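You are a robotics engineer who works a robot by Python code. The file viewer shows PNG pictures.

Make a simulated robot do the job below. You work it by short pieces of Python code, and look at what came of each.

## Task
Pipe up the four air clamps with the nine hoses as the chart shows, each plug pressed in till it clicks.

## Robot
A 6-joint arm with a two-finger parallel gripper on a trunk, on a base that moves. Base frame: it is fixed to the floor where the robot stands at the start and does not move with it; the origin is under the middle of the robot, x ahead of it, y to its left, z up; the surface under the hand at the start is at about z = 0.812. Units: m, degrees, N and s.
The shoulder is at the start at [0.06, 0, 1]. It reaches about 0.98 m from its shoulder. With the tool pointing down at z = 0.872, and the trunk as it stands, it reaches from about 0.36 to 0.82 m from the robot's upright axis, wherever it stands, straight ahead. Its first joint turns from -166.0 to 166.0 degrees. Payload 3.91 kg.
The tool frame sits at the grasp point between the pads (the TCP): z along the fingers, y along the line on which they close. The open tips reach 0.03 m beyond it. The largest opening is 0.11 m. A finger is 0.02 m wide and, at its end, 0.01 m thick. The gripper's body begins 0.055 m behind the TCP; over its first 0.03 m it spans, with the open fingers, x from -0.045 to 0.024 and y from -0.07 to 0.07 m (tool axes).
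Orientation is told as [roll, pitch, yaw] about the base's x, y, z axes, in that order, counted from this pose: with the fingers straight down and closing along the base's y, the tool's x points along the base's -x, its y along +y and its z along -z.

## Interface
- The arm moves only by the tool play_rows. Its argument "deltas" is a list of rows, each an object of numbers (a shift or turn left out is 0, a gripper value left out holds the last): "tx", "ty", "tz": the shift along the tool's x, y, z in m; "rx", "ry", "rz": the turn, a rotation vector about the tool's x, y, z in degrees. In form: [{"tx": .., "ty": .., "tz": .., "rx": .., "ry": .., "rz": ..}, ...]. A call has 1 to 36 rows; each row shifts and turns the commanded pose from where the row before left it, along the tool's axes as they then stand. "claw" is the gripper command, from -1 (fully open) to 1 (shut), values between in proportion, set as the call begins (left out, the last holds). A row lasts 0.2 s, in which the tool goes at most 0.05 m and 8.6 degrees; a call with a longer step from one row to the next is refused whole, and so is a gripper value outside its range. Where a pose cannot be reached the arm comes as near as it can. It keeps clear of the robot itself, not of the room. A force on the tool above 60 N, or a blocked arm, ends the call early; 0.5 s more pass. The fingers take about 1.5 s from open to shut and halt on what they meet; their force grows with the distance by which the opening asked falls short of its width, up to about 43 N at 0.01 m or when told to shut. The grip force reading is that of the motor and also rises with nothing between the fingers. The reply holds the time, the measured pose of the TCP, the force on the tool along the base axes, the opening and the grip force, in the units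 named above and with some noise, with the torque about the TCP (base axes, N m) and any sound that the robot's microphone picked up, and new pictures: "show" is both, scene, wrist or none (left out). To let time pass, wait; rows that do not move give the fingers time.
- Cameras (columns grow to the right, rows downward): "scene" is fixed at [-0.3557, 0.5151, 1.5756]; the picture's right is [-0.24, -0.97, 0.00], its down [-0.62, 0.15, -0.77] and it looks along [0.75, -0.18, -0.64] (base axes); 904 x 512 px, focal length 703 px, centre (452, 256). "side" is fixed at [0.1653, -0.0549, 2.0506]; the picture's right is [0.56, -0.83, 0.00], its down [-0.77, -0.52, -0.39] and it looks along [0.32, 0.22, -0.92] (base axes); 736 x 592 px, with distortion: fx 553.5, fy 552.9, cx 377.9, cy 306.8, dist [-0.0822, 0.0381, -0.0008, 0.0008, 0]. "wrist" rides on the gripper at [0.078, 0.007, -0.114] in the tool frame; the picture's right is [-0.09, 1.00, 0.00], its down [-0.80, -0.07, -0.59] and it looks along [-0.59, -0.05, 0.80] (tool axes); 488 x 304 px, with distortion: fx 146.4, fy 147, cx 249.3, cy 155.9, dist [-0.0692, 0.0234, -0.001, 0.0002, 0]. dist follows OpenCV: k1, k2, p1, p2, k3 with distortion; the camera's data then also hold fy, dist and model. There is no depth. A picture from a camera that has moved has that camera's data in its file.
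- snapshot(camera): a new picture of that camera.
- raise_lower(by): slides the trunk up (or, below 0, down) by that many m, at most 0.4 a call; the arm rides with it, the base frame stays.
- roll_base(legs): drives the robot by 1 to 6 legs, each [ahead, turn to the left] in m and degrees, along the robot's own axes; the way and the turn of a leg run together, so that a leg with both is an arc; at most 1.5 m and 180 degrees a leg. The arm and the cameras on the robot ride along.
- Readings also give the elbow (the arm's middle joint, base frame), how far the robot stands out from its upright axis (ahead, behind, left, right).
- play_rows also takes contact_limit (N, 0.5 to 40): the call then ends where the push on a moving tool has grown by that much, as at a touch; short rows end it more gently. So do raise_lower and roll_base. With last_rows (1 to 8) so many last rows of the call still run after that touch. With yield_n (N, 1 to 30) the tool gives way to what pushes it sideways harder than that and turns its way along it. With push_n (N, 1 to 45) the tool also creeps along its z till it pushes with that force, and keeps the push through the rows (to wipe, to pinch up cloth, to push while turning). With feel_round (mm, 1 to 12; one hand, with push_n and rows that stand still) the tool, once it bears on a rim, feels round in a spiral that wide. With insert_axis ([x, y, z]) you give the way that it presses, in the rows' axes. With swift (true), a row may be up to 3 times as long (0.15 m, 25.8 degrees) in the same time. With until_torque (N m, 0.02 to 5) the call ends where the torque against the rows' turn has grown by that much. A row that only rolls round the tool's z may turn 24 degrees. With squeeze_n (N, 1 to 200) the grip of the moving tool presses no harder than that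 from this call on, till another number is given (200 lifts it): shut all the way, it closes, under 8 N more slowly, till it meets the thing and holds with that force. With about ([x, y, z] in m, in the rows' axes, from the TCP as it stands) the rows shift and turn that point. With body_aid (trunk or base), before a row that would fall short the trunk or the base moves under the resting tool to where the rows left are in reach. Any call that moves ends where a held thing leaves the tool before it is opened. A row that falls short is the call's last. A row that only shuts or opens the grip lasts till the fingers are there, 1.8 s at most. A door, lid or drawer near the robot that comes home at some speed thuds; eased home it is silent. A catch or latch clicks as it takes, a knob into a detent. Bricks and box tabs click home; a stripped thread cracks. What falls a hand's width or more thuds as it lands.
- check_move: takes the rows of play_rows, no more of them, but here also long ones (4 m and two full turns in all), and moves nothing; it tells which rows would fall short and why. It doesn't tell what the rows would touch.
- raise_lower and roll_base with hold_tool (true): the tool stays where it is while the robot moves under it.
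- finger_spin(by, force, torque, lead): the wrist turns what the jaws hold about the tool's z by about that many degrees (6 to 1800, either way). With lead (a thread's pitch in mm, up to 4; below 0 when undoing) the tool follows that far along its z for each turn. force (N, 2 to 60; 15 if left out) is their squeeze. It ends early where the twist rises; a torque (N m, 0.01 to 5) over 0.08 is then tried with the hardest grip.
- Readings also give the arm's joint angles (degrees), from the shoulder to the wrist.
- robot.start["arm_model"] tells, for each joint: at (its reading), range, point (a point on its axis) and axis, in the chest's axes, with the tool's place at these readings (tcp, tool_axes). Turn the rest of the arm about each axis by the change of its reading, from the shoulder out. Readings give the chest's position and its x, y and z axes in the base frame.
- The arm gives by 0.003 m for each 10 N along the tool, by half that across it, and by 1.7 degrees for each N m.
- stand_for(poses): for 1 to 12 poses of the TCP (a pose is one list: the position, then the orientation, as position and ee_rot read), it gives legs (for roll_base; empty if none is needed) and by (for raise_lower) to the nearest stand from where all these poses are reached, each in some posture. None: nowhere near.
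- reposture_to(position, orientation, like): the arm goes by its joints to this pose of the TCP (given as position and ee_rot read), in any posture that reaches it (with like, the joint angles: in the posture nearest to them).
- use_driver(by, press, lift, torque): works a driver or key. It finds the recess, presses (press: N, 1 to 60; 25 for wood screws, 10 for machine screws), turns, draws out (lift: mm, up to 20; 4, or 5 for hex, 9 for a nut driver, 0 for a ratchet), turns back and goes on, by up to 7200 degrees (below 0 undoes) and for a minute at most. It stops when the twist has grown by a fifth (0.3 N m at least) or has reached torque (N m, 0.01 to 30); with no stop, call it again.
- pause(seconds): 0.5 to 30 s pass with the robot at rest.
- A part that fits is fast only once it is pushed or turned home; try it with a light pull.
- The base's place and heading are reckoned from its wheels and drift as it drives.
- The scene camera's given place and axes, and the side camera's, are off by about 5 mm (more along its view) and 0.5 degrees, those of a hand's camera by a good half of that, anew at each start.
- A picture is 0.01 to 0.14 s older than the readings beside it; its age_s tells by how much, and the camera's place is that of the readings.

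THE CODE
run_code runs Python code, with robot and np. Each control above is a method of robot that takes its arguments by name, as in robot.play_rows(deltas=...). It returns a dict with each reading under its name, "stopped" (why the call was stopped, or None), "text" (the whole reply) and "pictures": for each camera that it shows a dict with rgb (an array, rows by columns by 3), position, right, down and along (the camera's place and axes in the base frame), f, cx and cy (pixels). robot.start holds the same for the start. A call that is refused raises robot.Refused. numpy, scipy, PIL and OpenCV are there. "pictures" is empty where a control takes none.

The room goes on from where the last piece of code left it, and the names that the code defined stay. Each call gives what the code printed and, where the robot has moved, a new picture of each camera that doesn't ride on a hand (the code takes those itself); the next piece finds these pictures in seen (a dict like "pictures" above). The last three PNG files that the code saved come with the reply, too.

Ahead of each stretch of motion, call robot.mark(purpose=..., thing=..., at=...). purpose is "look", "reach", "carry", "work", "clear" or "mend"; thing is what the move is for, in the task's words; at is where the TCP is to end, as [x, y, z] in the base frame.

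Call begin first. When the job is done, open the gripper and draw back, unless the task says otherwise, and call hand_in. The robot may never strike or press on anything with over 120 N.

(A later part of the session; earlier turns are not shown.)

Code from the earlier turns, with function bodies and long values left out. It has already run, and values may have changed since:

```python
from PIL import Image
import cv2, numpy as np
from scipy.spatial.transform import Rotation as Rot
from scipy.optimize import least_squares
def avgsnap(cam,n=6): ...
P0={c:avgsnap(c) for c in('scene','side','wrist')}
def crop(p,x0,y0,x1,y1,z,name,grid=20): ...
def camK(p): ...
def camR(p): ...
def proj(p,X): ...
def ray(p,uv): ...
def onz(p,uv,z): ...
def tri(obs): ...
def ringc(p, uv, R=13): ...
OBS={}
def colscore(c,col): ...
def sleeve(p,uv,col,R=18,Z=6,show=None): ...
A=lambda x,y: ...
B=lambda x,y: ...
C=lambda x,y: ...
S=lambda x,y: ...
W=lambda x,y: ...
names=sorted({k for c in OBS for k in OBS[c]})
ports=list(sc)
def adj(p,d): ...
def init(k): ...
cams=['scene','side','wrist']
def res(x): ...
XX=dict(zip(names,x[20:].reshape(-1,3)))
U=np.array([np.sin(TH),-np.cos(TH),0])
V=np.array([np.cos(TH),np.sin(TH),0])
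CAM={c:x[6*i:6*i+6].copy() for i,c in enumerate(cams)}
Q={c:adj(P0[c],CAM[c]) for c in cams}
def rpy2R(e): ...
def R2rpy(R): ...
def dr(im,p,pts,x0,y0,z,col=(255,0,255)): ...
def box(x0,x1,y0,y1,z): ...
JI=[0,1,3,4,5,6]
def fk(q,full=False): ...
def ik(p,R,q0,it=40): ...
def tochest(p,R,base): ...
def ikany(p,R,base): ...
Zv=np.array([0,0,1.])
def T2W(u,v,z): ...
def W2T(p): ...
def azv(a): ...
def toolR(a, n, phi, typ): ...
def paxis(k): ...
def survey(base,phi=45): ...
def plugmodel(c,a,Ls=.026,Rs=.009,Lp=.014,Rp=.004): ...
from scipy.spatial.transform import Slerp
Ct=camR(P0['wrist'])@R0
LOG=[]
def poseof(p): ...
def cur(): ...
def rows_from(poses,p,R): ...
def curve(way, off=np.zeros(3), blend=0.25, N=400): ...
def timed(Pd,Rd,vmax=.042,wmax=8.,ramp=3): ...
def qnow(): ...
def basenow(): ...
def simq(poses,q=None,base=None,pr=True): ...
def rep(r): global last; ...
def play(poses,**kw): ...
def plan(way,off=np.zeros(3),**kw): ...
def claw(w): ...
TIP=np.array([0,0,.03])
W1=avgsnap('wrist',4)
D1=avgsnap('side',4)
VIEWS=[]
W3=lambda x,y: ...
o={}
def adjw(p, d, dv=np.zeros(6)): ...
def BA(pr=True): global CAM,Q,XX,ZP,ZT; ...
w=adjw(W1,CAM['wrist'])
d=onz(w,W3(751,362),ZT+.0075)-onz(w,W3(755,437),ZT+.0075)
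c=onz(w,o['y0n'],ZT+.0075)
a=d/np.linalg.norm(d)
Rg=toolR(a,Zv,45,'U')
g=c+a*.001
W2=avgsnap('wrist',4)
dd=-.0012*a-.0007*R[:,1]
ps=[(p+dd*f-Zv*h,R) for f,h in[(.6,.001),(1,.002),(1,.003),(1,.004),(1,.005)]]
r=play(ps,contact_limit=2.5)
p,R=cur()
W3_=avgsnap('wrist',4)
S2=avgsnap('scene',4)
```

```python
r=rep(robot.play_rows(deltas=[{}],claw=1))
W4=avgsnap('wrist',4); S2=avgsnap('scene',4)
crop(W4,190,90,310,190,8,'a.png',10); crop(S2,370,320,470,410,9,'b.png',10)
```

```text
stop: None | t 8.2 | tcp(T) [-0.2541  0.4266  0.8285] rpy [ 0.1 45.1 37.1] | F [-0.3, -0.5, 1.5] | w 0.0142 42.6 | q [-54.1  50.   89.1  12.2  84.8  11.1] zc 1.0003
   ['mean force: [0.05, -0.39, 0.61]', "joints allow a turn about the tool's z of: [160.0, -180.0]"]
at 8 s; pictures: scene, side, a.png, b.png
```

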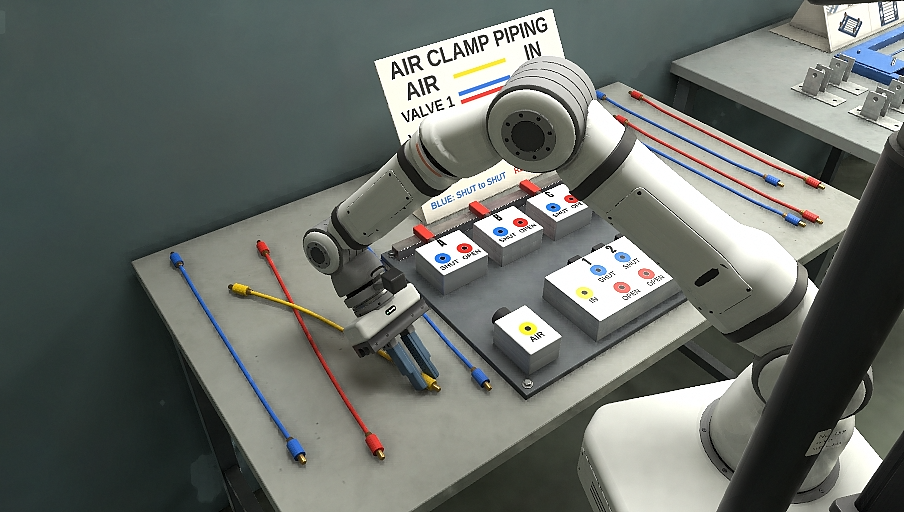

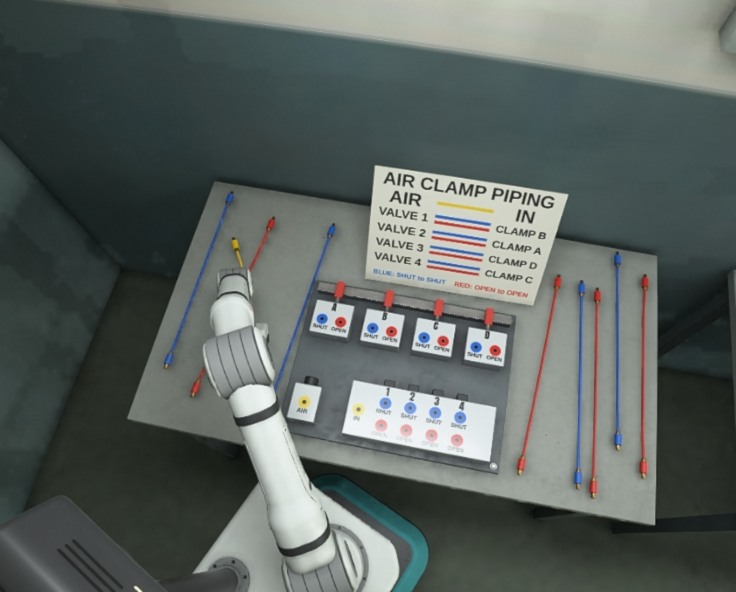

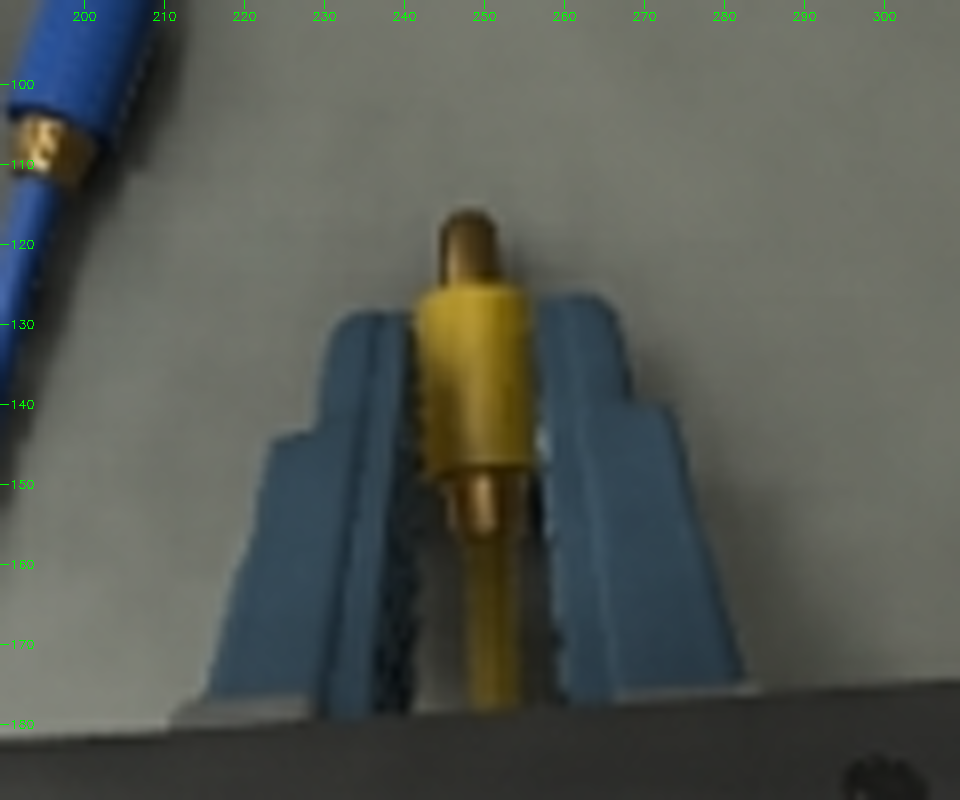

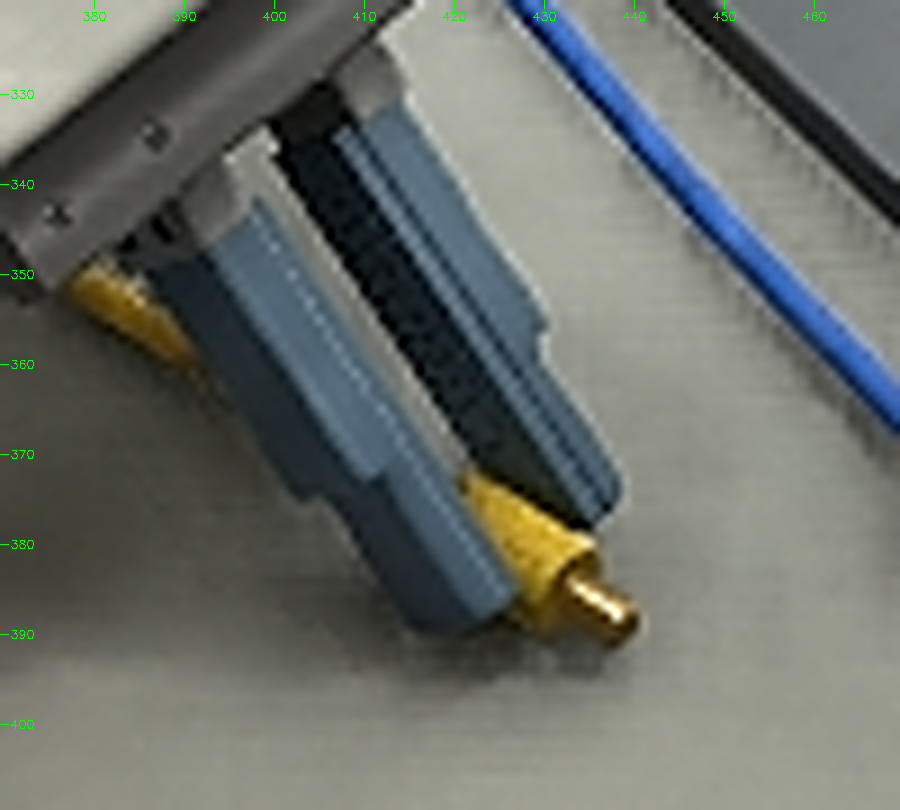

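```python
def findports(p,ks,R=None,q=None,pr=True):
    q=q or (adjw(p,CAM['wrist']) if p['f']<200 else adj(p,CAM['scene' if p['f']>700 else 'side'])); o={}
    for k in ks:
        uv=proj(q,XX[k])[0]; H,Wd=p['rgb'].shape[:2]
        if (XX[k]-q['position'])@q['along']<.03: continue
        t=np.linspace(0,2*np.pi,24,endpoint=False); ring=proj(q,XX[k]+.0135*np.c_[np.cos(t),np.sin(t),0*t])
        if ring[:,0].min()<2 or ring[:,1].min()<2 or ring[:,0].max()>Wd-3 or ring[:,1].max()>H-3: continue
        e0=cv2.fitEllipse(ring.astype(np.float32)); rr=max(e0[1])/2
        try: e,ax=ringc(p,uv,R or int(rr*1.5+2))
        except Exception as ex: continue
        ok=np.all(np.abs(np.sort(ax)-np.sort(e0[1]))<.12*np.sort(e0[1])+.6) and np.linalg.norm(e-e0[0])<rr*.6
        if pr: print(k,np.round(e-e0[0],2),np.round(ax,1),np.round(e0[1],1),ok)
        if ok: o[k]=e-(np.array(e0[0])-uv)
    return o
o=findports(W3_,ports)
o['y0n']=sleeve(W3_,(247.5,137),'y',R=24)
VIEWS.append(dict(cam='wrist',p=W3_,obs=o))
import inspect
def BA(pr=True):
    global XX,CAM,Q,ZP,ZT
    wv=[v for v in VIEWS if v['cam']=='wrist']; nw=len(wv); n0=20+6*nw
    def res(x):
        r=[(x[19]-.8003)/.0005];X=x[n0:].reshape(-1,3); zp,zt=x[18:20]; j=0
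        for i,c in enumerate(cams):
            d=x[6*i:6*i+6]; f=.6 if c=='wrist' else 1
            r+=list(d[:3]/(.004*f))+list(d[3:]/np.radians(.4*f))
        for v in VIEWS:
            i=cams.index(v['cam']); d=x[6*i:6*i+6]
            if v['cam']=='wrist':
                dv=x[20+6*j:26+6*j]; j+=1; q=adjw(v['p'],d,dv); r+=list(dv[:3]/.0003)+list(dv[3:]/np.radians(.05))
            else: q=adj(v['p'],d)
            ks=list(v['obs']); e=proj(q,X[[names.index(k) for k in ks]])-np.array([v['obs'][k] for k in ks]); v['e']=e
            sg=np.array([.25 if k in ports else .7 for k in ks]); r+=list((e/sg[:,None]).ravel())
        for k,p in zip(names,X):
            if k in ports: r.append((p[2]-zp)/.0002)
            elif k[0]=='T': r.append((p[2]-zt)/.0003)
            elif k[0] in 'bry': r.append((p[2]-zt-.0075)/.0005)
        return np.array(r)
    x0=np.r_[np.concatenate([CAM[c] for c in cams]),ZP,ZT,np.zeros(6*nw),np.array([XX[k] for k in names]).ravel()]
    so=least_squares(res,x0,loss='soft_l1',x_scale=.001); x=so.x; res(x)
    CAM={c:x[6*i:6*i+6].copy() for i,c in enumerate(cams)}; Q={c:adj(P0[c],CAM[c]) for c in cams[:2]}
    XX=dict(zip(names,x[n0:].reshape(-1,3))); ZP,ZT=x[18:20]
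    if pr:
        print(so.cost,len(so.fun)); print(x[:18].reshape(3,6)*[1e3,1e3,1e3,57.3,57.3,57.3],'zp,zt',x[18:20])
        print(x[20:n0].reshape(-1,6)*[1e3,1e3,1e3,57.3,57.3,57.3]); print([round(float(np.sqrt((v['e']**2).mean())),2) for v in VIEWS])
BA()
for k in ['y0n','IN','AIR','1s','4s','As','Ao','Do','b2n']: print(k,W2T(XX[k]))
for v in VIEWS[3:]: print({k:np.round(e,1) for k,e in zip(v['obs'],v['e'])})
p,R=cur(); print('plug in tool',R.T@(XX['y0n']-p))
```

```text
AIR [ 1.26 -8.57] [12.6 27.1] [25.  30.7] False
29.6792652110883 313
[[-5.039   2.117  -1.1071 -0.7475 -0.1502  0.1921]
 [-1.3175 -1.6341 -1.9926  0.3057 -0.0676  0.1227]
 [-2.4801  0.5284  6.0251  0.0138  0.0308  0.0083]] zp,zt [0.8552 0.8004]
[[ 0.0472 -0.0232 -0.0493 -0.0255 -0.0116  0.0185]
 [-0.104  -0.0206  0.0473 -0.0088  0.0188 -0.0353]
 [ 0.0789  0.0421 -0.0234  0.0034 -0.0059  0.0006]]
[0.35, 0.23, 0.23, 0.64, 0.53]
y0n [-0.2492  0.4084  0.8082]
IN [0.0188 0.377  0.8552]
AIR [-0.1011  0.3699  0.8552]
1s [0.074  0.4021 0.8551]
4s [0.2391 0.4022 0.8552]
As [-0.1081  0.5687  0.8552]
Ao [-0.064   0.5689  0.8552]
Do [0.2958 0.5688 0.8552]
b2n [-0.1858  0.3702  0.8081]
{'1o': array([-0.1,  0.1]), '1s': array([-0.1, -0.1]), 'IN': array([ 0.1, -0.1]), 'AIR': array([ 0. , -0.1]), 'Ao': array([-0. , -0.1]), 'As': array([ 0.1, -0.1]), 'b2n': array([-0.2,  1.5]), 'y0n': array([0.2, 0.4]), 'r1n': array([-0.,  2.]), 'b1n': array([0.2, 1.3]), 'Tnl': array([ 0.2, -0.7])}
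{'y0n': array([-0. ,  0.8])}
plug in tool [-0.001  -0.0004  0.0277]
at 8 s; pictures: none, as the robot has not moved
```

```python
Sx=lambda x,y:(380+x/4-.5,150+y/4-.5)
for n_,uv,z in [('A',Sx(141,398),ZP),('A',Sx(313,320),ZP),('A',Sx(431,416),ZP),('A',Sx(257,502),ZP),('AIR',Sx(460,684),ZP),('AIR',Sx(580,620),ZP),('AIR',Sx(728,746),ZP),('V',Sx(659,510),ZP),('V',Sx(1195,231),ZP),('V',Sx(1423,367),ZP),('board',Sx(584,985),.812),('board',Sx(1463,440),.812),('board',Sx(4,415),.812),('rail',Sx(48,388),.835),('rail',Sx(850,40),.835)]:
    print(n_,W2T(onz(Q['scene'],uv,z)))
for k in('Cbl','Cbr','Ctl','Ctr','Tnl','Tfr'): print(k,W2T(XX[k]))
BOX={'table':(-.503,.69,.26,.925,.77,.8003),'board':(-.155,.36,.285,.69,.8,.812),'AIR':(-.133,-.069,.325,.44,.8,.855),'valve':(-.008,.322,.31,.46,.8,.855),'rail':(-.14,.35,.62,.68,.8,.85)}
for i,nm in enumerate('ABCD'): BOX[nm]=(-.132+.12*i,-.040+.12*i,.538,.62,.8,.855)
def gridbox(x0,x1,y0,y1,z0,z1,h=.012):
    g=np.stack(np.meshgrid(*[np.linspace(a,b,max(2,int((b-a)/h)+1)) for a,b in((x0,x1),(y0,y1),(z0,z1))],indexing='ij'),-1).reshape(-1,3)
    return g[(np.isclose(g,[x0,y0,z0])|np.isclose(g,[x1,y1,z1])).any(1)]
def cyl(r,z0,z1):
    t=np.linspace(0,2*np.pi,20,endpoint=False); return np.vstack([np.c_[r*np.cos(t),r*np.sin(t),0*t+z] for z in np.arange(z0,z1+1e-6,.012)])
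Cc=np.array([.0755,.0075,-.108]); camb=Cc+gridbox(-.016,.016,-.016,.016,-.038,0,.008)@Ct
HB={'body':gridbox(-.040,.024,-.058,.058,-.105,-.055),'cam':np.vstack([camb,gridbox(.03,.08,-.005,.02,-.145,-.125)]),'wrist':np.vstack([cyl(.04,-.14,-.105),cyl(.05,-.25,-.14)])}
def fingers(w): return np.vstack([gridbox(-.01,.01,*sorted((s_*w/2,s_*(w/2+.01))),.01,.03,.005) for s_ in(1,-1)]+[gridbox(-.01,.01,*sorted((s_*w/2,s_*(w/2+.016))),-.055,.01,.006) for s_ in(1,-1)])
TM=np.array([U,V,Zv])
def envd(Pw):
    P=Pw@TM.T; out={}
    for k,b in BOX.items():
        lo,hi=np.array(b[0::2]),np.array(b[1::2]); d=np.maximum(lo-P,P-hi); out[k]=(np.linalg.norm(np.maximum(d,0),axis=1)+np.minimum(d.max(1),0)).min()
    o_=W2T(XX['Cbl']); e1=np.array([1.,0,0]); e2=W2T(XX['Ctl'])-o_; L=np.linalg.norm(e2); e2/=L; e3=np.cross(e1,e2)
    c=(P-o_)@np.c_[e1,e2,e3]; d=np.maximum(np.array([0,0,-.05])-c,c-np.array([.42,L,0])); out['chart']=(np.linalg.norm(np.maximum(d,0),axis=1)+np.minimum(d.max(1),0)).min()
    k=min(out,key=out.get); return out[k],k
HOSES={}
from scipy.spatial import cKDTree
def clear(poses,w=.015,skip=()):
    parts=dict(HB,fing=fingers(w)); res={}; hs={}
    trees={k:cKDTree(v) for k,v in HOSES.items() if k not in skip}
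    for i,(p,R) in enumerate(poses):
        for k,pts in parts.items():
            Pw=p+pts@R.T; d,nm=envd(Pw)
            if k not in res or d<res[k][0]: res[k]=(round(d,4),nm,i)
            for h,tr in trees.items():
                d=tr.query(Pw)[0].min()
                if d<.025 and(h not in hs or d<hs[h][0]): hs[h]=(round(d,3),k,i)
    print('clear',{k:(float(v[0]),)+v[1:] for k,v in res.items()},'hoses',{k:(float(v[0]),)+v[1:] for k,v in hs.items()})
a_t=np.array([1,0,1])/2**.5; n_t=np.array([1,0,-1])/2**.5
PC=TIP-.002*a_t+.0004*n_t
p,R=cur(); c0=p+R@PC
Ri=toolR(-Zv,azv(0),45,'U'); SL=Slerp([0,1],Rot.from_matrix([R,Ri]))
ps=plan([(c0+.07*Zv,SL(.12).as_matrix()),(T2W(-.12,.39,.935),SL(.55).as_matrix()),(XX['IN']+.07*Zv,SL(.95).as_matrix()),(XX['IN']+.036*Zv,Ri)],PC)
simq(ps); clear(ps); print(robot.check_move(deltas=rows_from(ps,*cur()))['text'])
```

```text
A [-0.1311  0.6126  0.8552]
A [-0.0431  0.6137  0.8552]
A [-0.0425  0.535   0.8552]
A [-0.1305  0.5332  0.8552]
AIR [-0.1295  0.4095  0.8552]
AIR [-0.0721  0.4096  0.8552]
AIR [-0.0721  0.33    0.8552]
V [-0.0064  0.4385  0.8552]
V [0.3122 0.4393 0.8552]
V [0.3127 0.3203 0.8552]
board [-0.1579  0.3036  0.812 ]
board [0.34   0.3063 0.812 ]
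board [-0.1559  0.6817  0.812 ]
rail [-0.1454  0.6616  0.835 ]
rail [0.3274 0.6627 0.835 ]
Cbl [-0.0372  0.716   0.8047]
Cbr [0.3821 0.7223 0.805 ]
Ctl [-0.04    0.8642  1.0628]
Ctr [0.3788 0.8712 1.0638]
Tnl [-0.5025  0.2625  0.8003]
Tfr [0.6893 0.9274 0.8004]
n 17 q end [   4.   18.  135.   46.   61. -153.] min [ -55.    5.   90.   10.   51. -153.] max [  4.  48. 135.  46.  84.  10.] step [ 7.  6.  6.  6.  5. 16.] margin 12 err 0.0
clear {'body': (0.0487, 'table', 0), 'cam': (0.0616, 'valve', 16), 'wrist': (0.0937, 'table', 0), 'fing': (0.0089, 'table', 0)} hoses {}
every row is in reach
at 8 s; pictures: scene, side
```

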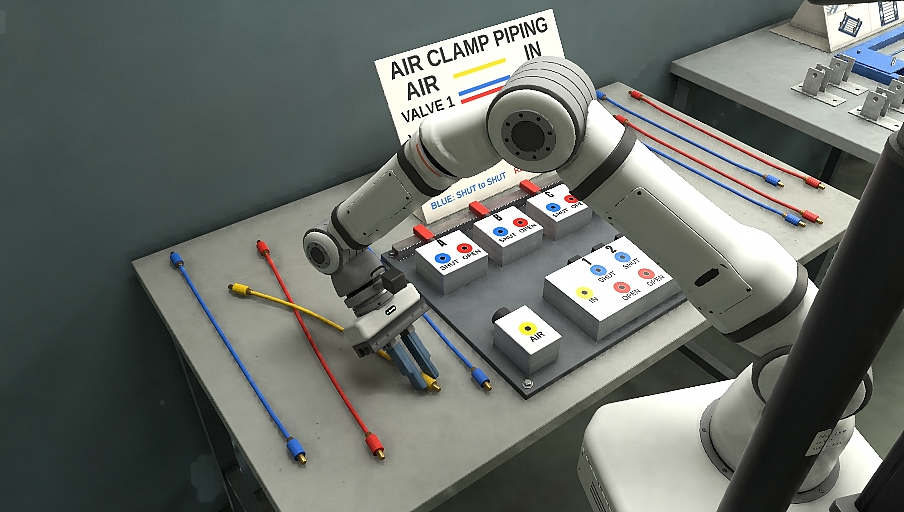

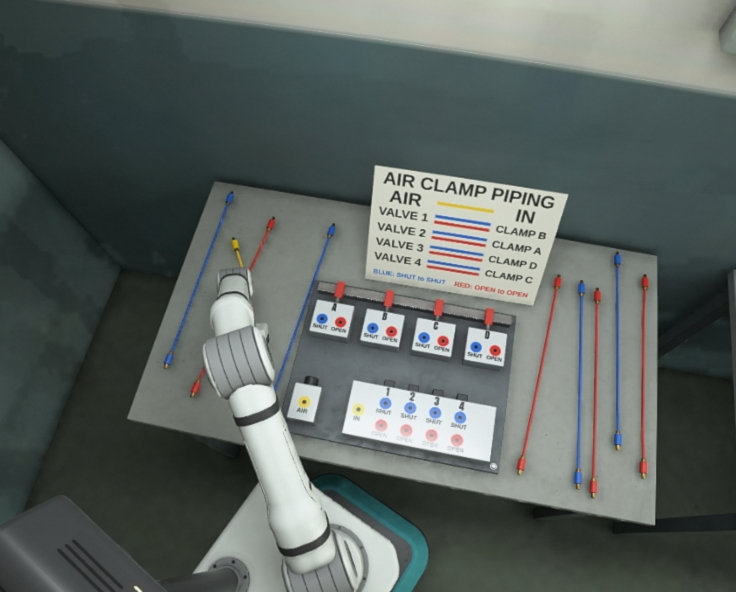

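```python
robot.mark(purpose='carry',thing='yellow hose to IN',at=[float(a) for a in XX['IN']+.011*Zv-Ri@PC])
r=play(ps)
p,R=cur(); print('plug',W2T(p+R@PC)-W2T(XX['IN']), R@a_t)
W5=avgsnap('wrist',4); S2=avgsnap('scene',4)
crop(W5,0,0,488,304,3,'a.png'); crop(W5,190,80,310,180,8,'b.png',10); crop(S2,330,140,680,380,4,'c.png',20)
```

```text
stop: None | t 12.0 | tcp(T) [0.0383 0.3795 0.909 ] rpy [  0.1 -45.4 112.5] | F [0.7, 0.6, -0.1] | w 0.0142 43.2 | q [   3.8   18.5  135.    46.8   60.7 -152.6] zc 1.0004
   ["joints allow a turn about the tool's z of: [320.0, -20.0]"]
plug [-0.0014  0.0025  0.0347] [-0.0036  0.0056 -1.    ]
at 12 s; pictures: scene, side, a.png, b.png, c.png
```

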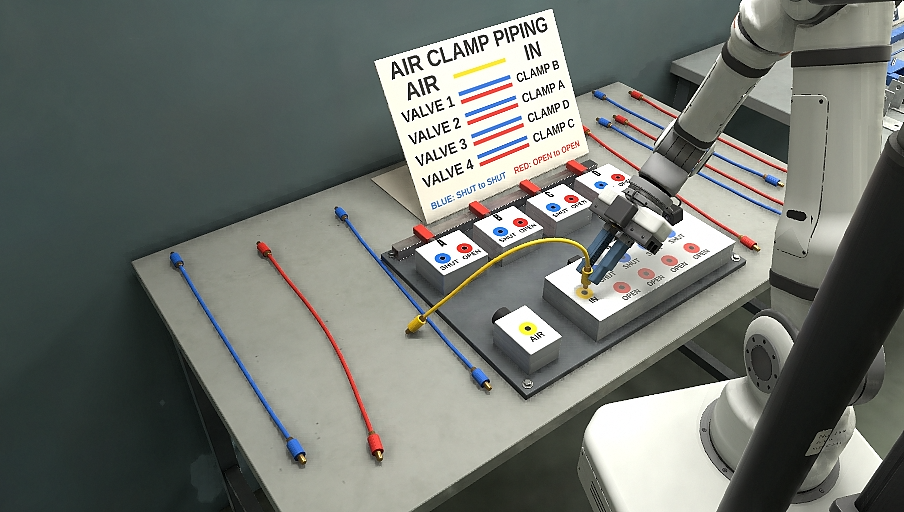

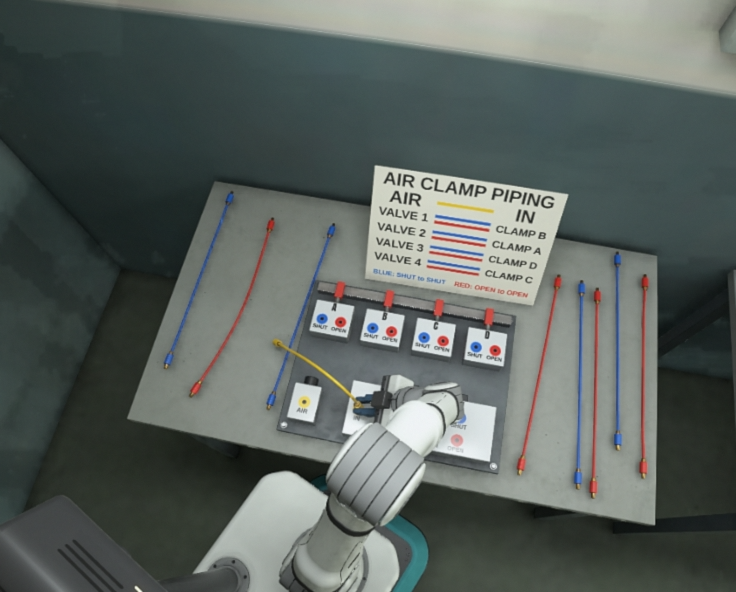

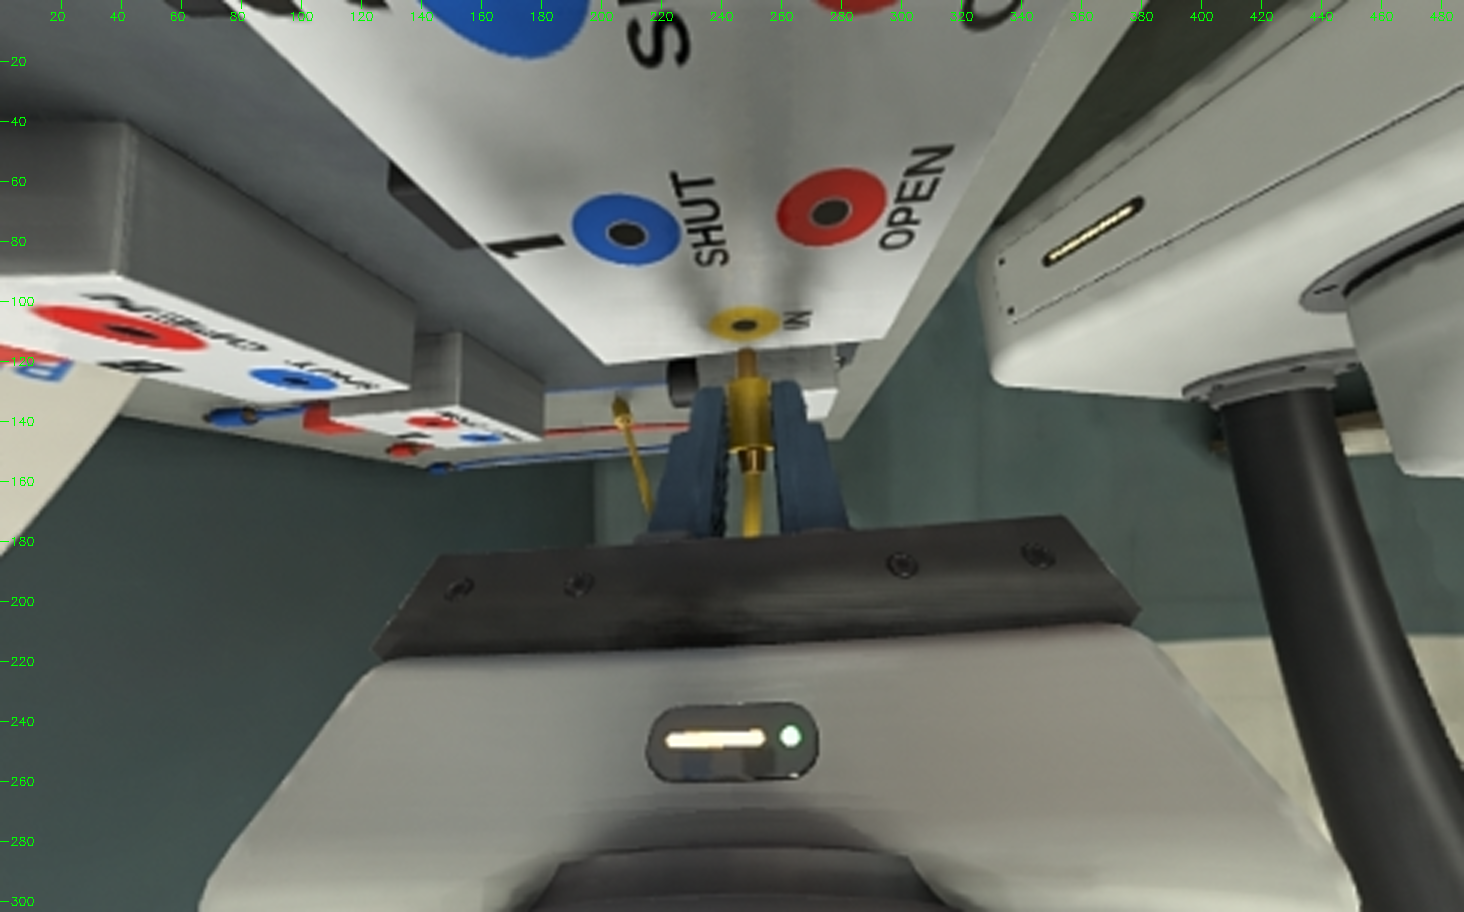

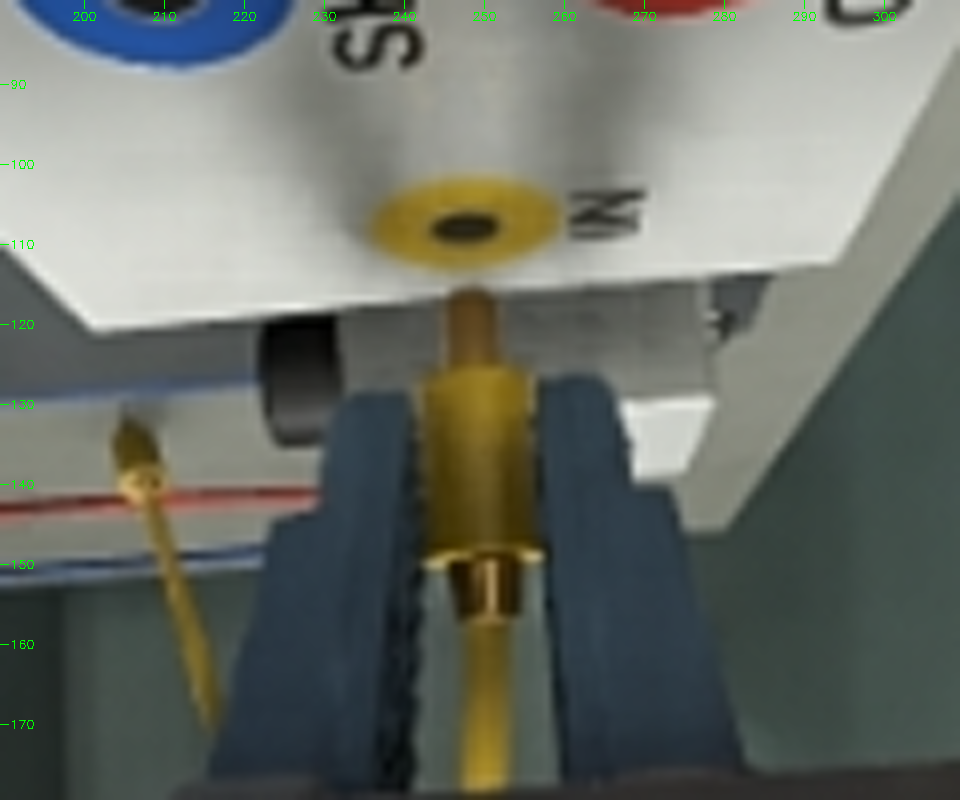

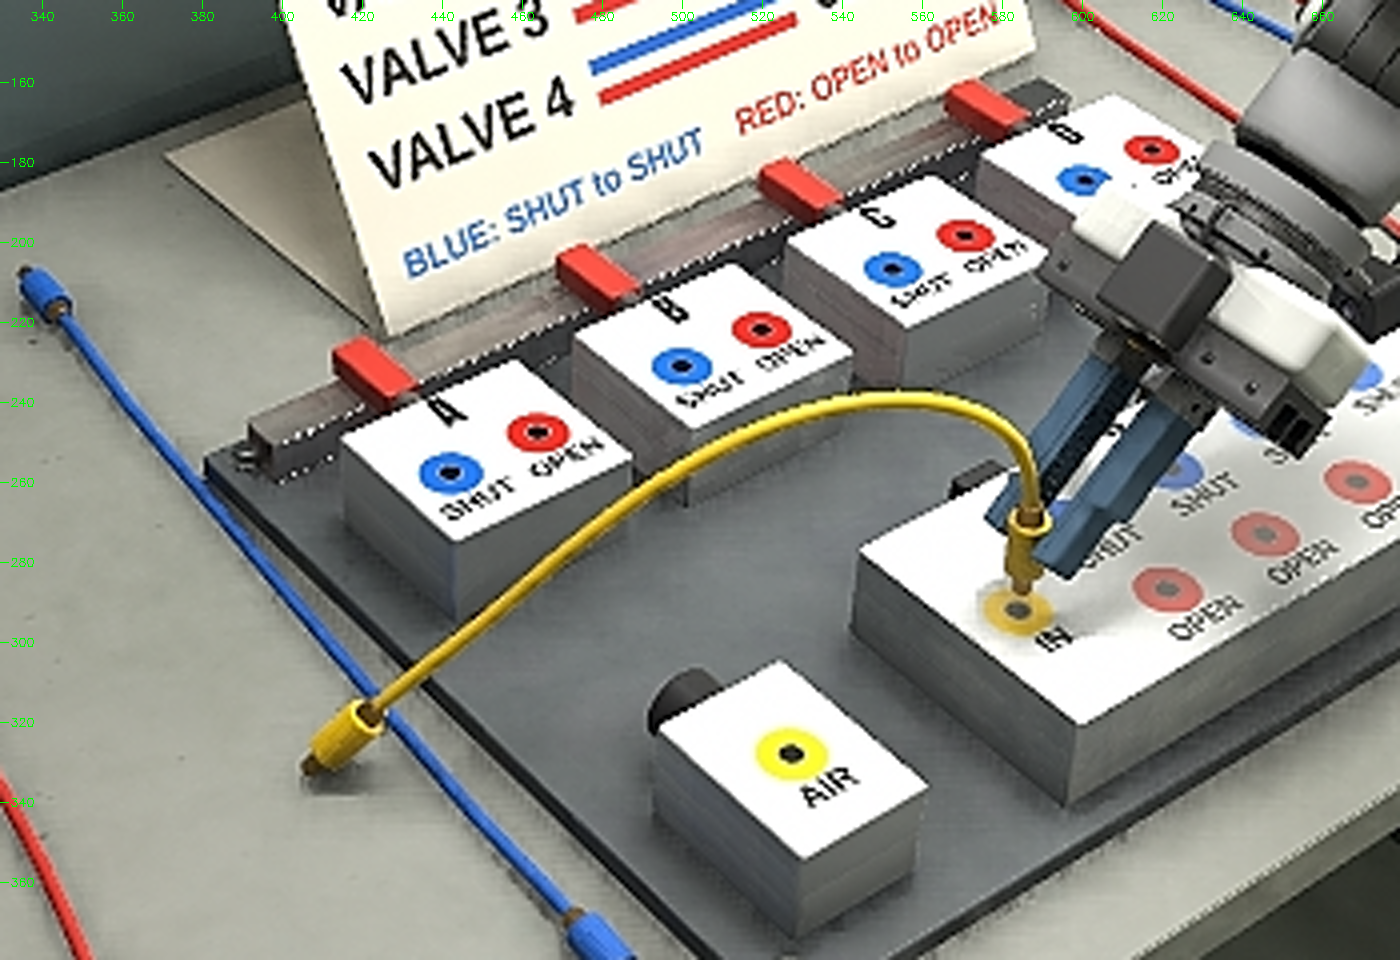

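```python
o=findports(W5,ports)
VIEWS.append(dict(cam='wrist',p=W5,obs=o)); BA()
print({k:np.round(e,1) for k,e in zip(VIEWS[-1]['obs'],VIEWS[-1]['e'])})
for k in ['IN','AIR','1s','4s','As','Do']: print(k,W2T(XX[k]))
p,R=cur(); print('plug',W2T(p+R@PC)-W2T(XX['IN']))
def plugmodel(c,a,Ls=.022,Rs=.0075,Lp=.0125,Rp=.0035):
    a=a/np.linalg.norm(a); e1=np.cross(a,Zv if abs(a[2])<.9 else U); e1/=np.linalg.norm(e1); e2=np.cross(a,e1); t=np.linspace(0,2*np.pi,25)[:,None]
    ci=np.cos(t)*e1+np.sin(t)*e2
    return [c+a*Ls/2+Rs*ci,c-a*Ls/2+Rs*ci,c+a*(Ls/2+Lp)+Rp*ci,np.array([c-a*.03,c+a*.035])]
def cq(p): return adjw(p,CAM['wrist']) if p['f']<200 else adj(p,CAM['scene' if p['f']>700 else 'side'])
def overlay(pics,c,a,name='a.png',extra=(),half=.04,size=480):
    ims=[]
    for p in pics:
        q=cq(p); uv=proj(q,c)[0]; h=int(max(14,half*p['f']/((c-q['position'])@q['along']))); z=size/(2*h)
        x0,y0=int(uv[0])-h,int(uv[1])-h
        pad=np.pad(p['rgb'],((300,300),(300,300),(0,0)))
        if not(-300<=x0<pad.shape[1]-300-2*h and -300<=y0<pad.shape[0]-300-2*h): continue
        im=cv2.resize(pad[y0+300:y0+300+2*h,x0+300:x0+300+2*h],(size,size),interpolation=cv2.INTER_CUBIC); im0=im.copy()
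        for b in plugmodel(c,a)+list(extra): dr(im,q,b,x0,y0,z)
        cv2.putText(im0,f'{x0},{y0} z{z:.2f}',(4,14),0,.5,(0,255,0),1)
        ims.append(np.vstack([im0,im]))
    Image.fromarray(np.hstack(ims)).save(name)
def ringl(k,r=.004):
    t=np.linspace(0,2*np.pi,25); return XX[k]+r*np.c_[np.cos(t),np.sin(t),0*t]
D2=avgsnap('side',4)
overlay([W5,S2,D2],p+R@PC,R@a_t,extra=[ringl('IN'),ringl('IN',.0135)],half=.045)
```

```text
As [0.23 0.91] [ 3.6 15.3] [ 2.9 14.8] True
Ao [-0.12  0.97] [ 4.2 18. ] [ 3.7 18.1] True
Bs [0.44 1.74] [ 6.4 30.2] [ 6.2 31. ] True
Bo [0.91 2.6 ] [ 9.4 61.2] [ 9.2 62.2] True
1s [-0.65  3.33] [22.7 35.6] [24.8 38.1] True
1o [-0.49  3.19] [23.9 37. ] [26.1 39.3] True
IN [-0.44  1.76] [11.4 23.2] [11.8 24.8] True
AIR [-6.87  1.29] [13.4 29.8] [ 3.9 14.3] False
33.3468059598507 333
[[-5.1854  1.7907 -0.8549 -0.7234 -0.1549  0.2029]
 [-2.3078 -1.0376 -2.5945  0.3104 -0.0964  0.1124]
 [-1.4926  1.3763  6.2013  0.0316 -0.0418  0.0351]] zp,zt [0.8559 0.8008]
[[ 0.0488 -0.0507  0.0499 -0.0177 -0.0192  0.0217]
 [ 0.0599 -0.015   0.0779 -0.0219  0.0081 -0.0043]
 [ 0.0977  0.0332 -0.0244  0.0028 -0.0072  0.001 ]
 [-0.2076  0.0286 -0.2941 -0.0136  0.0206  0.009 ]]
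[0.37, 0.23, 0.22, 0.73, 0.69, 0.09]
{'As': array([-0.1, -0. ]), 'Ao': array([0.1, 0.1]), 'Bs': array([ 0. , -0.1]), 'Bo': array([ 0. , -0.1]), '1s': array([ 0.1, -0.1]), '1o': array([-0.1,  0. ]), 'IN': array([0. , 0.1])}
IN [0.0183 0.3767 0.8559]
AIR [-0.1016  0.3695  0.8559]
1s [0.0733 0.4018 0.8559]
4s [0.2382 0.4018 0.856 ]
As [-0.1085  0.5682  0.856 ]
Do [0.2949 0.5683 0.856 ]
plug [-0.0009  0.0029  0.034 ]
at 12 s; pictures: a.png
```

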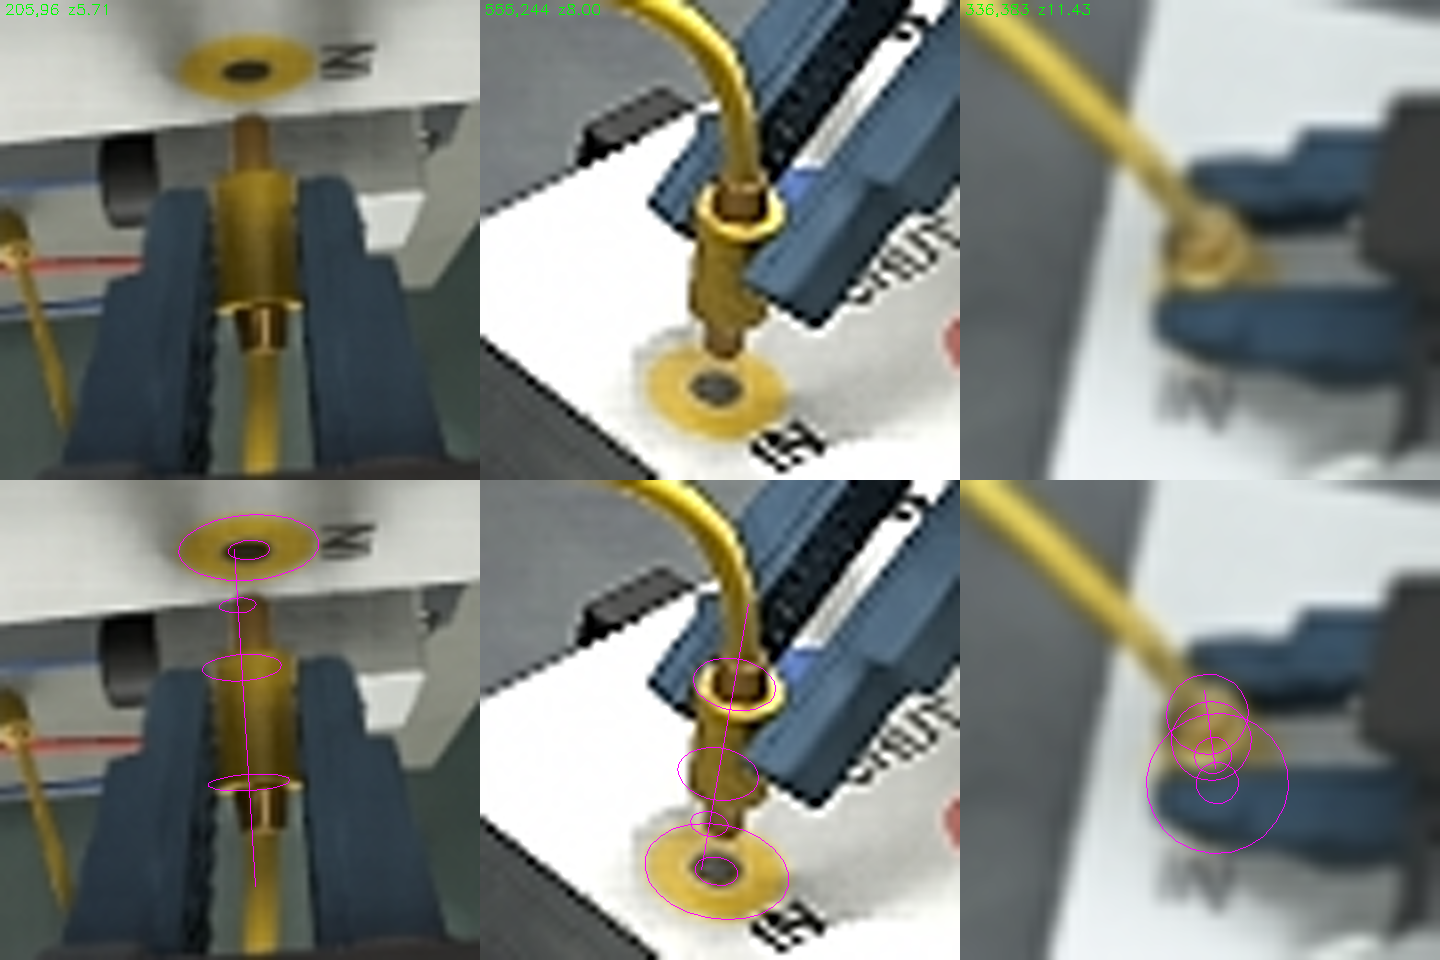

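```python
p,R=cur(); zs=p[2]
robot.mark(purpose='work',thing='press yellow plug into IN',at=[float(a) for a in p-.023*Zv])
ps=[(p-Zv*h-.0004*U,R) for h in(.004,.008,.011,.014,.017,.020,.022,.024)]
r=play(ps,contact_limit=6)
p,R=cur(); print('down',zs-p[2],r['torque'])
W6=avgsnap('wrist',3); S2=avgsnap('scene',3)
PC=PC+np.array([0,.0026,0])
overlay([W6,S2],p+R@PC,R@a_t,extra=[ringl('IN'),ringl('IN',.0135)],half=.045)
```

```text
stop: stopped in row 6: the force on the tool changed by as much as was asked; the commanded pose now lies on the row's line, as far along as the tool got | t 13.8 | tcp(T) [0.0397 0.3776 0.893 ] rpy [ -0.2 -45.2 112.7] | F [-0.9, 0.4, -3.9] | w 0.0142 43.0 | q [   3.8   20.6  135.5   48.1   58.9 -155. ] zc 1.0003
   ["joints allow a turn about the tool's z of: [320.0, -10.0]", "stopped in row 6: the force on the tool changed by as much as was asked; the commanded pose now lies on the row's line, as far along as the tool got"]
down 0.016036909615311457 [-0.09, -0.03, -0.03]
at 14 s; pictures: scene, side, a.png
```

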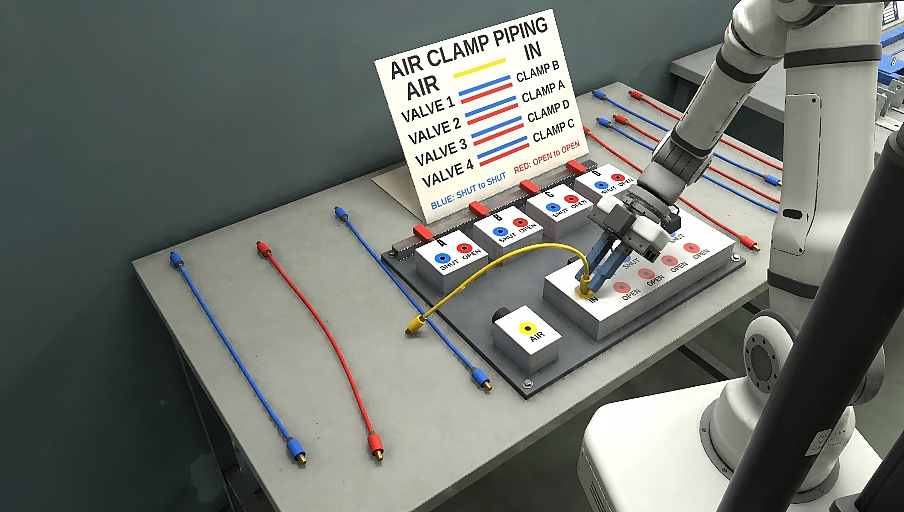

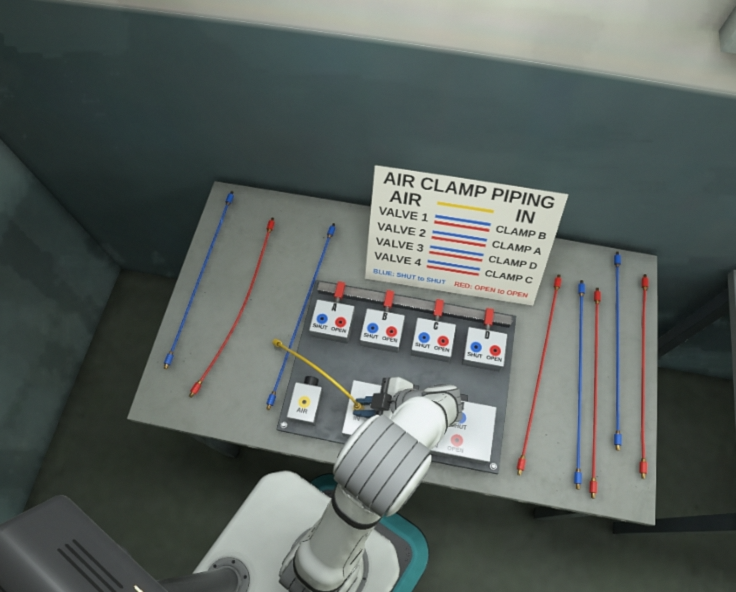

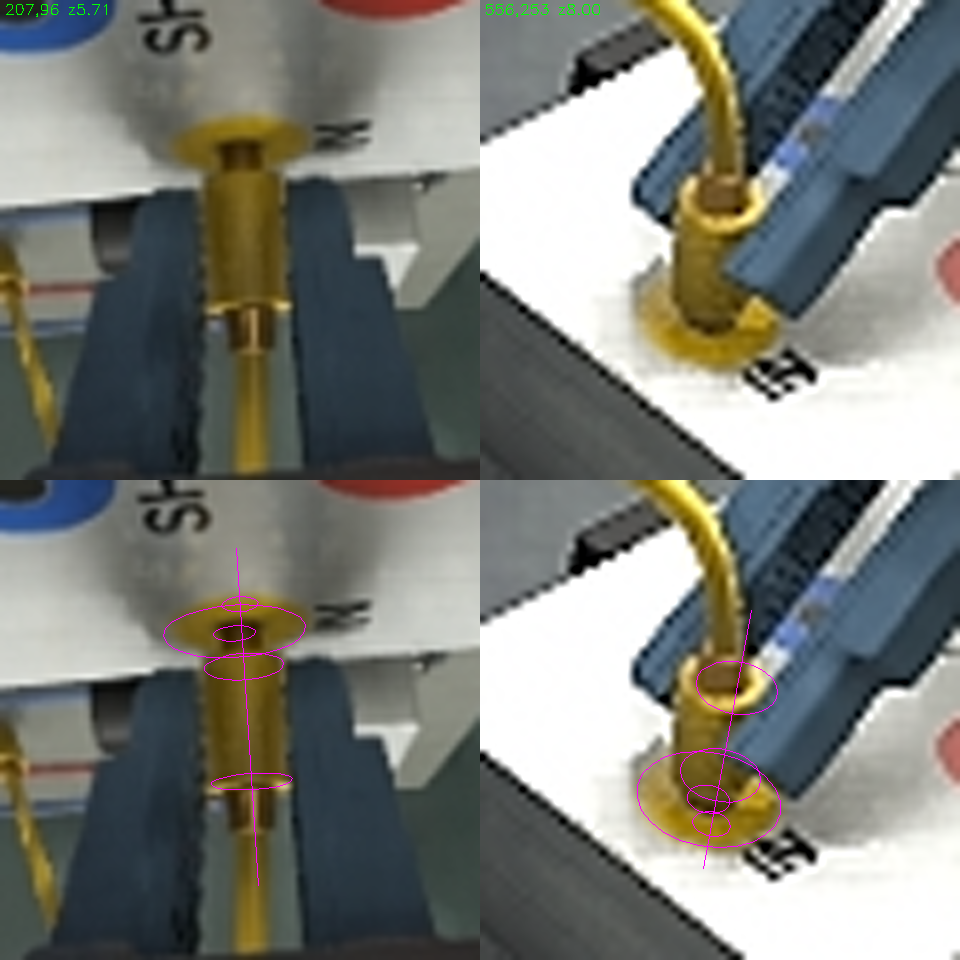

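```python
p,R=cur(); z1=p[2]
ps=[(p-Zv*h,R) for h in(.003,.006,.008,.010,.012,.014)]
r=play(ps,contact_limit=28)
p,R=cur(); print('down',z1-p[2],r['torque'])
W6=avgsnap('wrist',3); S2=avgsnap('scene',3)
overlay([W6,S2],p+R@PC,R@a_t,extra=[ringl('IN'),ringl('IN',.0135)],half=.045)
```

```text
stop: None | t 15.3 | tcp(T) [0.0401 0.3782 0.8859] rpy [ -0.6 -46.  112.8] | F [2.1, 0.2, 17.0] | w 0.0142 43.4 | q [   4.2   22.   135.5   49.    58.6 -156.8] zc 1.0005
   ["joints allow a turn about the tool's z of: [330.0, -10.0]", 'heard: snap']
down 0.00710850886906278 [0.34, 0.07, -0.06]
at 15 s; pictures: scene, side, a.png
```

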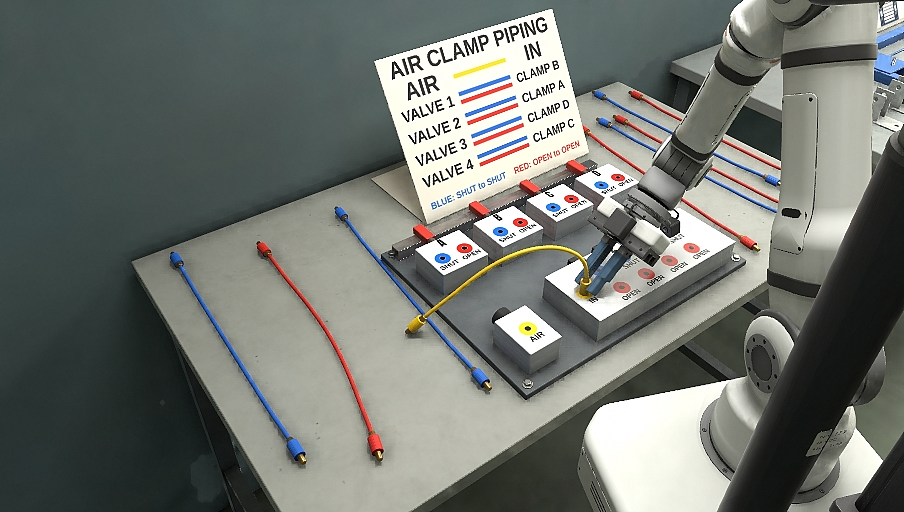

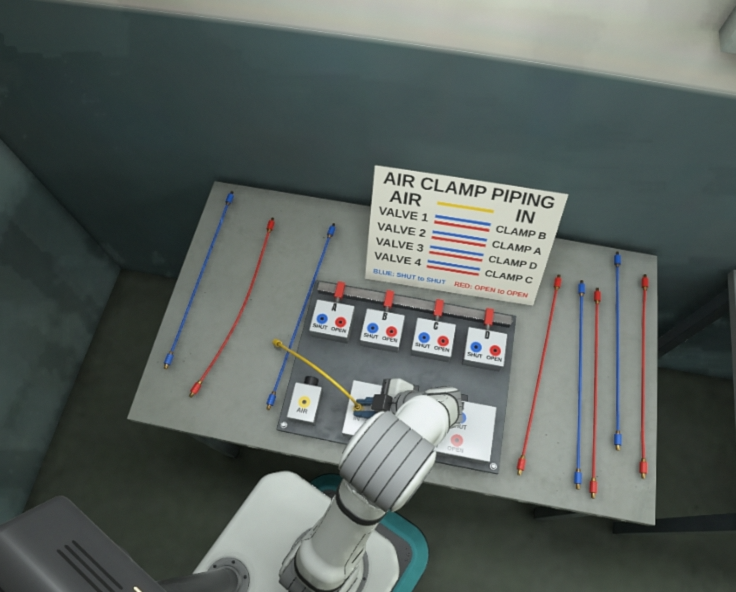

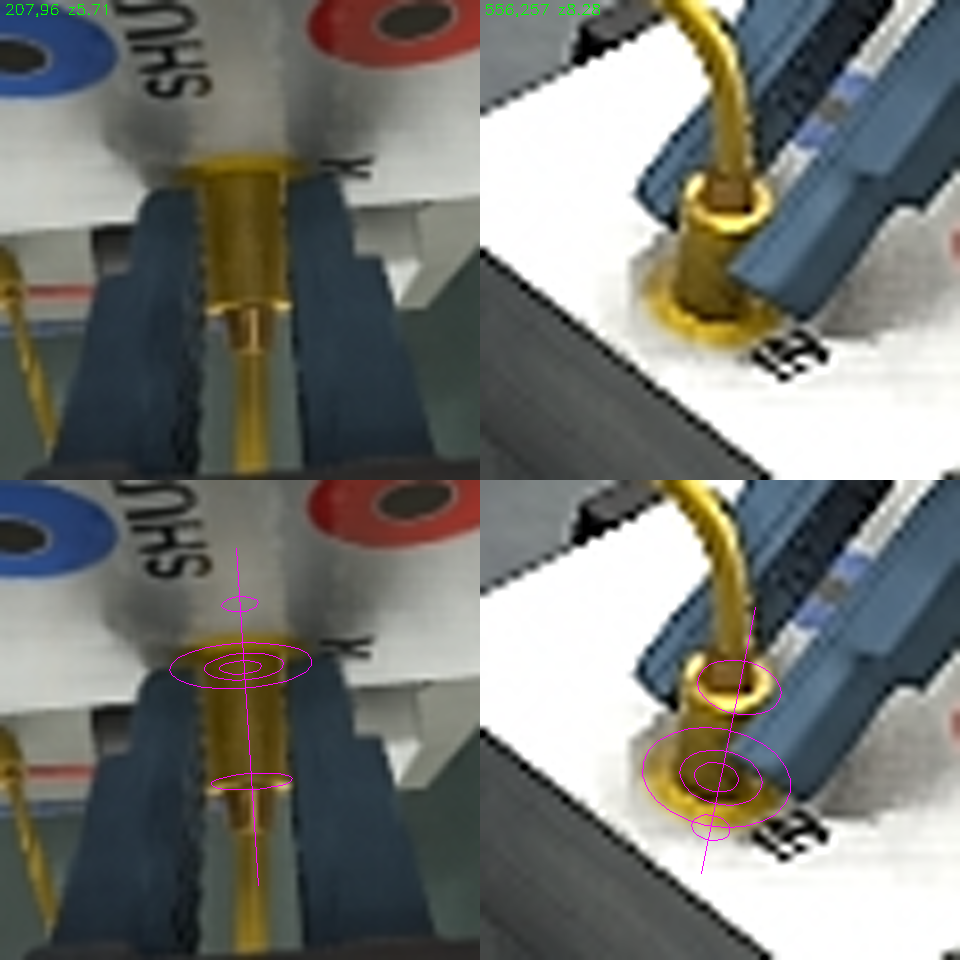

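```python
p,R=cur(); z1=p[2]
robot.mark(purpose='work',thing='light pull on yellow plug in IN',at=[float(a) for a in p])
ps=[(p+Zv*h,R) for h in(.004,.008,.010,.010,.010)]
r=play(ps)
p,R=cur(); print('up',p[2]-z1,r['torque'])
W6=avgsnap('wrist',3); S2=avgsnap('scene',4); D2=avgsnap('side',4)
overlay([W6,S2],p+R@PC,R@a_t,extra=[ringl('IN'),ringl('IN',.0135)],half=.045)
a1=crop(S2,395,300,445,350,12,None,10); a2=crop(D2,260,325,300,365,15,None,10); Image.fromarray(np.hstack([a1,a2])).save('b.png')
```

```text
stop: None | t 16.4 | tcp(T) [0.041  0.3782 0.8883] rpy [ -0.3 -44.7 112.6] | F [2.9, -0.5, -11.1] | w 0.0142 43.1 | q [   3.6   21.   135.8   48.4   57.8 -155.5] zc 0.9991
   ['mean force: [2.45, -1.72, -11.97]', "joints allow a turn about the tool's z of: [320.0, -10.0]"]
up 0.0024014536520370333 [-0.22, -0.21, -0.04]
at 16 s; pictures: scene, side, a.png, b.png
```

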